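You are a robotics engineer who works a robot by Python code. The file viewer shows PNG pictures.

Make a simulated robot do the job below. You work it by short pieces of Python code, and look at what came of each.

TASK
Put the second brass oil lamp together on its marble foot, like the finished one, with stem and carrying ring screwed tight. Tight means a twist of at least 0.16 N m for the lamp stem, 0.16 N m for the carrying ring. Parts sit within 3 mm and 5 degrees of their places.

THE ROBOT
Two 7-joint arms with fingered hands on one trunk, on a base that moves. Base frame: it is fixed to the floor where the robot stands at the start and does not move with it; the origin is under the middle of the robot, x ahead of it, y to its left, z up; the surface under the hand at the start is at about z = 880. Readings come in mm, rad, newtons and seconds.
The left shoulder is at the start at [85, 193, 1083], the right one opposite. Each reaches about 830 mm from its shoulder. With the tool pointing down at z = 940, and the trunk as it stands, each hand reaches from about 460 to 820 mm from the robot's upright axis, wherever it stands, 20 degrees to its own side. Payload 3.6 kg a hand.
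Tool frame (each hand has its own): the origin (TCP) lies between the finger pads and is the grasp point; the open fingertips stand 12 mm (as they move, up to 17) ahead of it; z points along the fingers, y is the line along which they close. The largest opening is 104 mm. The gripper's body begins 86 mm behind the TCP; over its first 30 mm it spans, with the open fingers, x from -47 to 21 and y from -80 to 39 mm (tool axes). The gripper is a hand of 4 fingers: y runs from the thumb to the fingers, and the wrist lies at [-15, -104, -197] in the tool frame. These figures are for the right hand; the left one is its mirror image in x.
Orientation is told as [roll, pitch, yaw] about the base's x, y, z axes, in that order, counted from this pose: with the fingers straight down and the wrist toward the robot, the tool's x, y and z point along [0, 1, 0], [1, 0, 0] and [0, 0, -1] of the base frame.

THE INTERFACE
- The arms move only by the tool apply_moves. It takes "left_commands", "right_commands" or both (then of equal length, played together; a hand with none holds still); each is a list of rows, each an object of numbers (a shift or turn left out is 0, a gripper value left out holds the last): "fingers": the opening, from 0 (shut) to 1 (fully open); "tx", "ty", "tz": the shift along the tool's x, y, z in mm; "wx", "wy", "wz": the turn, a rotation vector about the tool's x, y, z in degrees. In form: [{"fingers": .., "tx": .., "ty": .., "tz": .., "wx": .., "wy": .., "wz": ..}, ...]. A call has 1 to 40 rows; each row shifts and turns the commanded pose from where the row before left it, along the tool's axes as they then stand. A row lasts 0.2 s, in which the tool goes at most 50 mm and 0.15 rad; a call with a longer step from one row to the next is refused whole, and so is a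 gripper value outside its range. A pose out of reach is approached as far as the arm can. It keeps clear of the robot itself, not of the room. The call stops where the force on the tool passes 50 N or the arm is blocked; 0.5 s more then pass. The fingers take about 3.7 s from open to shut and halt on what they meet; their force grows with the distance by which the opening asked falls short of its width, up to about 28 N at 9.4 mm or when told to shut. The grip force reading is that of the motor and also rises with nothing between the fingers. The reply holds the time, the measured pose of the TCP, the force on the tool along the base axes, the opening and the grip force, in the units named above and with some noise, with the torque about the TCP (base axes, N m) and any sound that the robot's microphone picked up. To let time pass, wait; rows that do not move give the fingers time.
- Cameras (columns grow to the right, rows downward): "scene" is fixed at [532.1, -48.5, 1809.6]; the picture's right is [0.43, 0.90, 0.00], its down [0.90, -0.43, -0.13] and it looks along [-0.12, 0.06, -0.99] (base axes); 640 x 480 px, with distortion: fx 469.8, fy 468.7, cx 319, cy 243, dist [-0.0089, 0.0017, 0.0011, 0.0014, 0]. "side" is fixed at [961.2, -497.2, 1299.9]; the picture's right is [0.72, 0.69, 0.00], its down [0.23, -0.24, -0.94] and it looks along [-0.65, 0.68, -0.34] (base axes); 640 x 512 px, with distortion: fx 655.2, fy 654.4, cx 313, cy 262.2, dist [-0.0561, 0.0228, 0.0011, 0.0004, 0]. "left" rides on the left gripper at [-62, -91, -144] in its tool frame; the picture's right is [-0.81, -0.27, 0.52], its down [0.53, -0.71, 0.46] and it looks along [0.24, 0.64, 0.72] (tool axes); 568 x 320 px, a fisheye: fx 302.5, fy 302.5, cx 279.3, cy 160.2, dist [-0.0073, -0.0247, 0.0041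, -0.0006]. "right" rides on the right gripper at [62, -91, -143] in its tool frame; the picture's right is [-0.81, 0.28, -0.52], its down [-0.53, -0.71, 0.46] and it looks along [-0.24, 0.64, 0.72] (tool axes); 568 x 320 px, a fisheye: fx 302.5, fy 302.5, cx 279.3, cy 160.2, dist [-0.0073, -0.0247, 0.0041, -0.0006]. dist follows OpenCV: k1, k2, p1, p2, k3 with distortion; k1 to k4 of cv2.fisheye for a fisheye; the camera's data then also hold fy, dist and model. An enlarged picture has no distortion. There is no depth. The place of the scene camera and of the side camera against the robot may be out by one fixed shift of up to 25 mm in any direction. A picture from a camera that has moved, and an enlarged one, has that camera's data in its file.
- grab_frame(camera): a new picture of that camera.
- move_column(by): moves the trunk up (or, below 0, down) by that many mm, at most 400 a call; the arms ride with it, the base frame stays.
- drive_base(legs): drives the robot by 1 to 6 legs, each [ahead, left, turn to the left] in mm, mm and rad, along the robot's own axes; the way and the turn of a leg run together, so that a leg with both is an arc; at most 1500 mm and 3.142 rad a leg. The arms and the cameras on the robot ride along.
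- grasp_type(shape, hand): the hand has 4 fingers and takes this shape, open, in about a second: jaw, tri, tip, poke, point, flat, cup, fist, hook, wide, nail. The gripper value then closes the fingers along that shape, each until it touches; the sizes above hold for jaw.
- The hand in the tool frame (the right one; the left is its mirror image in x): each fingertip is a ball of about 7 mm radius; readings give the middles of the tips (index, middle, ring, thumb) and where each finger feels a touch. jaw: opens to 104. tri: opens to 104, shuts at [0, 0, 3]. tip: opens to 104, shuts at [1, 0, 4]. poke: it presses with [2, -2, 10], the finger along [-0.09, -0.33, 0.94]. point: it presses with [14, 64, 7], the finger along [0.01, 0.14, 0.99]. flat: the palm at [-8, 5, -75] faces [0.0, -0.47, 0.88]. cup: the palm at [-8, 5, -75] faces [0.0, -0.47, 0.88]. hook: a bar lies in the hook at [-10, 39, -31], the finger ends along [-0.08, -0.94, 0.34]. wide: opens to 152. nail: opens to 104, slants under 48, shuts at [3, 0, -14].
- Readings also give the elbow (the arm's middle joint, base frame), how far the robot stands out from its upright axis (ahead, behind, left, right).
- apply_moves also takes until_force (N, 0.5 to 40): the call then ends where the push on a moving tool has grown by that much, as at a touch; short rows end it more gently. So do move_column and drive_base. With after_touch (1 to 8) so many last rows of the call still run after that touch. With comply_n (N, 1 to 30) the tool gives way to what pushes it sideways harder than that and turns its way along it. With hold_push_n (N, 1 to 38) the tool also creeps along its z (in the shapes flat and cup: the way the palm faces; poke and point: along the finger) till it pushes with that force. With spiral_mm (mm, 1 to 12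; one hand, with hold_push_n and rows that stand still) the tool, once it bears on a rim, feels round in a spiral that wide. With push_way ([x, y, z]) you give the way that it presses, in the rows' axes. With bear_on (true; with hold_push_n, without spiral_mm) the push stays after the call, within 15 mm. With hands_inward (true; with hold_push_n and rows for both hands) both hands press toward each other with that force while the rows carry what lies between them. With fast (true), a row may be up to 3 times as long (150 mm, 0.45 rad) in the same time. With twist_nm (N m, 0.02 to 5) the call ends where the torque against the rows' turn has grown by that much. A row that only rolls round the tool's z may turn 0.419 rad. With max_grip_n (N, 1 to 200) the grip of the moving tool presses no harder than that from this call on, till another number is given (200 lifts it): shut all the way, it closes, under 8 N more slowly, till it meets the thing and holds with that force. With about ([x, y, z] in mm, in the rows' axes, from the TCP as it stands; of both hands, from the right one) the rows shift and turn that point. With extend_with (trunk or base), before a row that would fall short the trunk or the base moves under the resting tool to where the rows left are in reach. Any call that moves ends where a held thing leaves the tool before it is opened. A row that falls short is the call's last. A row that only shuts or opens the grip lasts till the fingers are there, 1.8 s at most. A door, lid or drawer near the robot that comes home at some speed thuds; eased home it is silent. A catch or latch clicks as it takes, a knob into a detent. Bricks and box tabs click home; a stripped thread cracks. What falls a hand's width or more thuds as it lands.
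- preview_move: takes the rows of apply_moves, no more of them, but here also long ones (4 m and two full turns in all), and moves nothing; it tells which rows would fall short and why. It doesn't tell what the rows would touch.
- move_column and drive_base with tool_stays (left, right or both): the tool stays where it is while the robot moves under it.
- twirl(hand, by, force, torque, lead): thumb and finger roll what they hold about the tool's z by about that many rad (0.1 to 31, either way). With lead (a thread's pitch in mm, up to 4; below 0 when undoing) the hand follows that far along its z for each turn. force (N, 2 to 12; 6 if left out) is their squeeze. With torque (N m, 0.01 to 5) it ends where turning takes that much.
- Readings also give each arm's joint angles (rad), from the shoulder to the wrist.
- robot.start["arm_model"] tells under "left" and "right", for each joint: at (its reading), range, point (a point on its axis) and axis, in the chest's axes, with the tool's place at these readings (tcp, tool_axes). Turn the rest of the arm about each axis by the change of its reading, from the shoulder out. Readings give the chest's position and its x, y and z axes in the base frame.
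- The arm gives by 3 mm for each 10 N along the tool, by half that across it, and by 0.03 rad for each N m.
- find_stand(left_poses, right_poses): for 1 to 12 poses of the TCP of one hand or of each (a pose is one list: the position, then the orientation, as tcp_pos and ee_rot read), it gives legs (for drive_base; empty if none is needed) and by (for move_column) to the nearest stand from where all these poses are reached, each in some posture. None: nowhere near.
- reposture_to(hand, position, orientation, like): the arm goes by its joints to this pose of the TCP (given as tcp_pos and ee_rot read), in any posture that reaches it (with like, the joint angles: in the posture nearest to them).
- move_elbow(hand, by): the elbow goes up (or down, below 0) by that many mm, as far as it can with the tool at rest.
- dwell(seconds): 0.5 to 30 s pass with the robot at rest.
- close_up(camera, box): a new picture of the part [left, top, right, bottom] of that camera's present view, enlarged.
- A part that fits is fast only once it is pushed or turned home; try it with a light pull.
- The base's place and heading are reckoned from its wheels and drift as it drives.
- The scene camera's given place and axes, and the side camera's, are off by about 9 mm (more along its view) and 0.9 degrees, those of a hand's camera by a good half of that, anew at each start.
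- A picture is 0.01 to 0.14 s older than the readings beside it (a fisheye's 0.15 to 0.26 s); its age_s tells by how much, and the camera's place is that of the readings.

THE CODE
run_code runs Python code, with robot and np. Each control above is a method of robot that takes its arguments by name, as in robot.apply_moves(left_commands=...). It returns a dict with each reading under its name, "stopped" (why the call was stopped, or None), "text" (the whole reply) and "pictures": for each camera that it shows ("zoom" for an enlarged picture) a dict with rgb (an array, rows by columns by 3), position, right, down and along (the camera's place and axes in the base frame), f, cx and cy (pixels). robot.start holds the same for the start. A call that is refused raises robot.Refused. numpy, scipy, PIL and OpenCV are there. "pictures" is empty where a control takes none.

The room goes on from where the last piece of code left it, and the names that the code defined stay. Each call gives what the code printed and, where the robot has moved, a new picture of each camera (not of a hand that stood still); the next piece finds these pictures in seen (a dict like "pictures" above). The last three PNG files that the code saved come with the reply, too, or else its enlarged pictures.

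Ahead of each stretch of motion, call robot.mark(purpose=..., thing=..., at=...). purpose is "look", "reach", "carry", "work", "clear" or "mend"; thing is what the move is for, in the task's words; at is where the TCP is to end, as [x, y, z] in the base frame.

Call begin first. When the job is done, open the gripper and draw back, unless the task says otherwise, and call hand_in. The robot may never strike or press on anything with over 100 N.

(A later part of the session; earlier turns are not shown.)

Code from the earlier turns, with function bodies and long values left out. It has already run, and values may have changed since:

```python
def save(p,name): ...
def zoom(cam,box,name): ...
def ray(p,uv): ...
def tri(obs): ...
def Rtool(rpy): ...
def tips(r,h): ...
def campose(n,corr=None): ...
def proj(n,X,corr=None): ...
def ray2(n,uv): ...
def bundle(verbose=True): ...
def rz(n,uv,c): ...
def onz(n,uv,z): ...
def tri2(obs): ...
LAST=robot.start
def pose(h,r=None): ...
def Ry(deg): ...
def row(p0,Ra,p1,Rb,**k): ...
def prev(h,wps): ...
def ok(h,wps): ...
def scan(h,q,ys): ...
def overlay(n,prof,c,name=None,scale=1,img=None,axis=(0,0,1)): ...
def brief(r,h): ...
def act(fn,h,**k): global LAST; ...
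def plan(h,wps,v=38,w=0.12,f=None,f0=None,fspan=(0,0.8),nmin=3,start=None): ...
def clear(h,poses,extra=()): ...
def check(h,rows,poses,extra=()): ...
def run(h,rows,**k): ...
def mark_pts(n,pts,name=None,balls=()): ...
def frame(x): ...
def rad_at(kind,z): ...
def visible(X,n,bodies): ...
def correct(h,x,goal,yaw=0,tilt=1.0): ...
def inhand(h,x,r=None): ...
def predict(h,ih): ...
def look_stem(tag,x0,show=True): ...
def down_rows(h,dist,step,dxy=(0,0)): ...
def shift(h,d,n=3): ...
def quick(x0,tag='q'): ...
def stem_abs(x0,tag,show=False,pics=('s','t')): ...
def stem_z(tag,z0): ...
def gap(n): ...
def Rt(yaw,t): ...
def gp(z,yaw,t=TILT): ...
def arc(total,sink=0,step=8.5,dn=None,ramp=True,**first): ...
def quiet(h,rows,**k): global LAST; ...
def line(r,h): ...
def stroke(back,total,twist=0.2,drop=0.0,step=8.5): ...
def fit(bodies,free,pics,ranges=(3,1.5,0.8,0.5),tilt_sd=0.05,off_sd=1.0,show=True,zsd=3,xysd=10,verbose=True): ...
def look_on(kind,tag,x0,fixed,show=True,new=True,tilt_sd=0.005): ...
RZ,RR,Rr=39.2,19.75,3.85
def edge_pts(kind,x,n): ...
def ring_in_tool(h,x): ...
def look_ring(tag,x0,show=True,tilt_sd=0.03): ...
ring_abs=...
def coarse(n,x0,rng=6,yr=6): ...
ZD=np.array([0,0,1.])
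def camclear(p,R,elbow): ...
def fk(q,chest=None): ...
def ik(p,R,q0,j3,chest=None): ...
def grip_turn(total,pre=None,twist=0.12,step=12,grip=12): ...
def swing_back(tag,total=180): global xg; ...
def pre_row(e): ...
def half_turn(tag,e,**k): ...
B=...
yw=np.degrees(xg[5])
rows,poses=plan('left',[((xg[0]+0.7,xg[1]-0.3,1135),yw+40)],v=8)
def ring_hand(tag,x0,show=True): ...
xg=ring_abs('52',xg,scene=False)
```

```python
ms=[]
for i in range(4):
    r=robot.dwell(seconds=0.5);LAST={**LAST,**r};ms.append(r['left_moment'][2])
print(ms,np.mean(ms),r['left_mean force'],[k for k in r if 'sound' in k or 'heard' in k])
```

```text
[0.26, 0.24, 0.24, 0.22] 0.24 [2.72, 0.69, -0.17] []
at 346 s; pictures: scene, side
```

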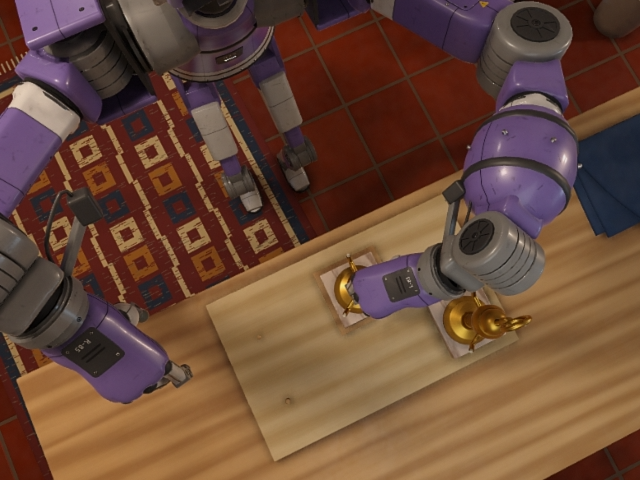

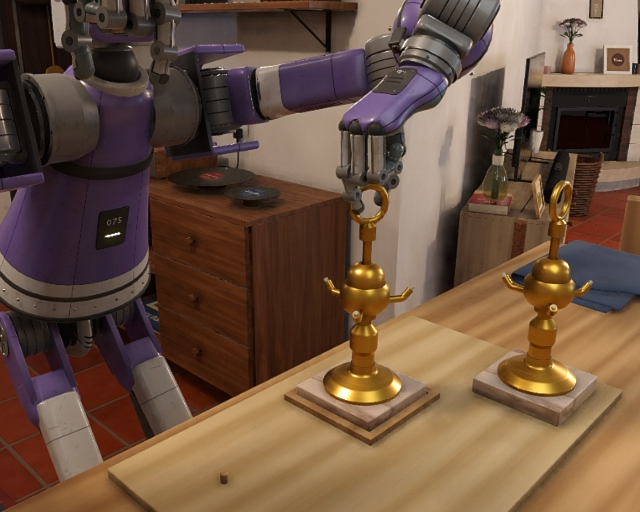

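```python
robot.mark(purpose='clear',thing='carrying ring',at=[480.,260.,1260.])
r=run('left',[{'wz':-5},{'wz':-8},{'wz':-8},{'wz':-8,'fingers':0.7},{'wz':-6},{'wz':-6},{'wz':-4}])
if not r.get('left_touch') and r['left_gripper_width']>55:
    p,R=pose('left')
    rows,poses=plan('left',[((p[0],p[1]+2,1190),-48),((480,260,1260),-10)],v=34,f=1.0,fspan=(0.3,1))
    if check('left',rows,poses): r=run('left',rows)
zoom('side',[320,280,410,385],'s60');zoom('side',[330,165,410,275],'s60u');zoom('scene',[325,245,410,330],'t60')
B=fit({'stem':B['stem'],'res':B['res'],'lid':B['lid'],'ring':xg},['stem','res','lid','ring'],['s60','s60u','t60'],off_sd=0.01,xysd=1,tilt_sd=0.01,zsd=0.5,ranges=(1.5,0.8,0.5),show=False)
zoom('side',[280,160,620,450],'s_final');
```

```text
t 347.5 stopped: None
   tcp_pos [527.7, 39.3, 1134.9]
   ee_rot [-0.001, -0.007, -0.898]
   ft_force [0.3, 0.1, -0.2]
   moment [0.0, 0.03, -0.01]
   gripper_width 72.1
   gripper_force 0.0
   fingertips [[0.4, 43.5, 4.0], [9.4, -2.7, -46.9], [24.6, -6.8, -56.0], [-0.2, -46.0, 3.2]]
   joint angles [2.436, 0.672, -1.663, 1.712, 1.805, -1.04, 0.169]
  * left joints allow a turn about the tool's z of [1.571, -2.967]
12 rows; every row is in reach {'finlamp': (115.3, 'hand', 6), 'stem': (28.2, 'hand', 0), 'ring': (-24.0, 'hand', 0)}
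t 350.3 stopped: None
   tcp_pos [481.3, 260.0, 1262.5]
   ee_rot [-0.001, 0.003, -0.169]
   ft_force [0.0, -0.1, -0.7]
   moment [0.03, 0.0, 0.03]
   gripper_width 92.4
   gripper_force 0.0
   fingertips [[0.1, 58.0, 1.9], [9.4, -2.7, -46.9], [24.6, -6.8, -56.0], [-0.1, -59.4, 1.5]]
   joint angles [2.665, 1.07, -1.471, 1.759, 1.667, -1.602, 0.559]
  * left joints allow a turn about the tool's z of [1.571, -1.222]
fit stem [527.39  39.12 941.67] deg [-0.04  0.2 ]
fit res [ 526.59   38.6  1006.2 ] deg [ 0.25 -0.06]
fit lid [ 526.99   38.89 1041.52] deg [ 0.48 -0.11]
fit ring [ 527.15   39.59 1092.11] deg [   0.19    0.13 -115.18]
offsets mm {'s60': [0.01, -0.0], 's60u': [0.01, -0.0], 't60': [-0.01, -0.01]}
at 353 s; pictures: scene, left, side, s60u.png, t60.png, s_final.png
```

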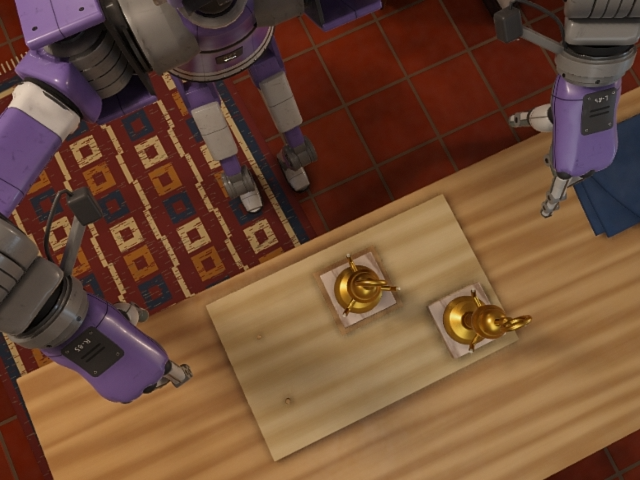

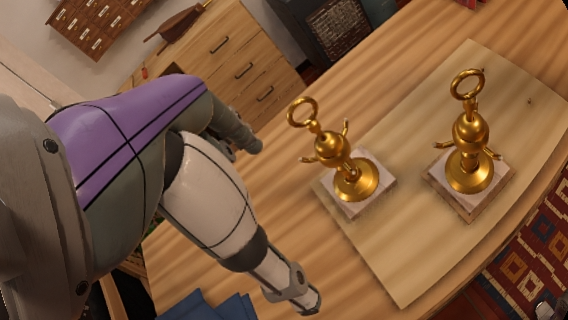

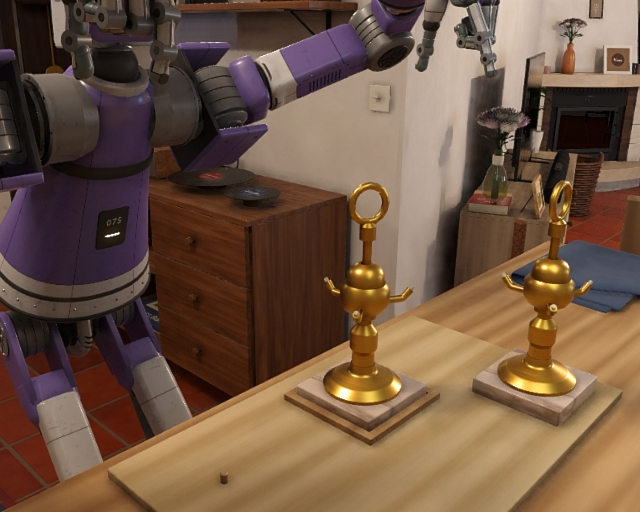

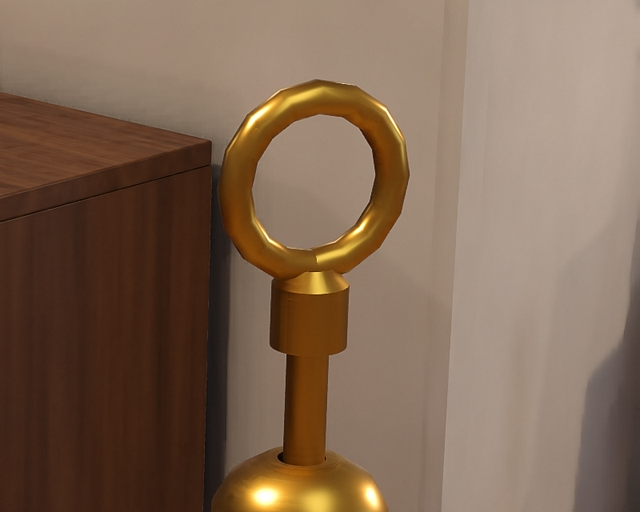

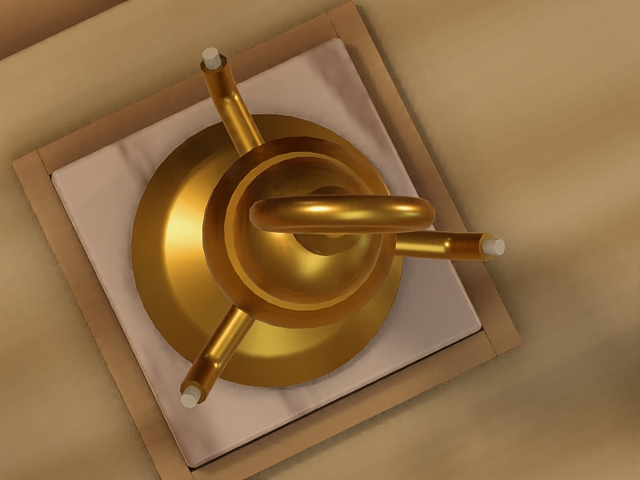

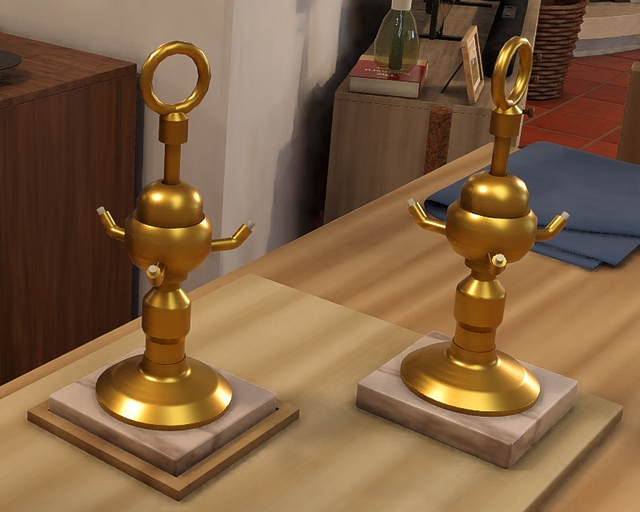

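Request:
hand_in()

```text
Handed in.
```

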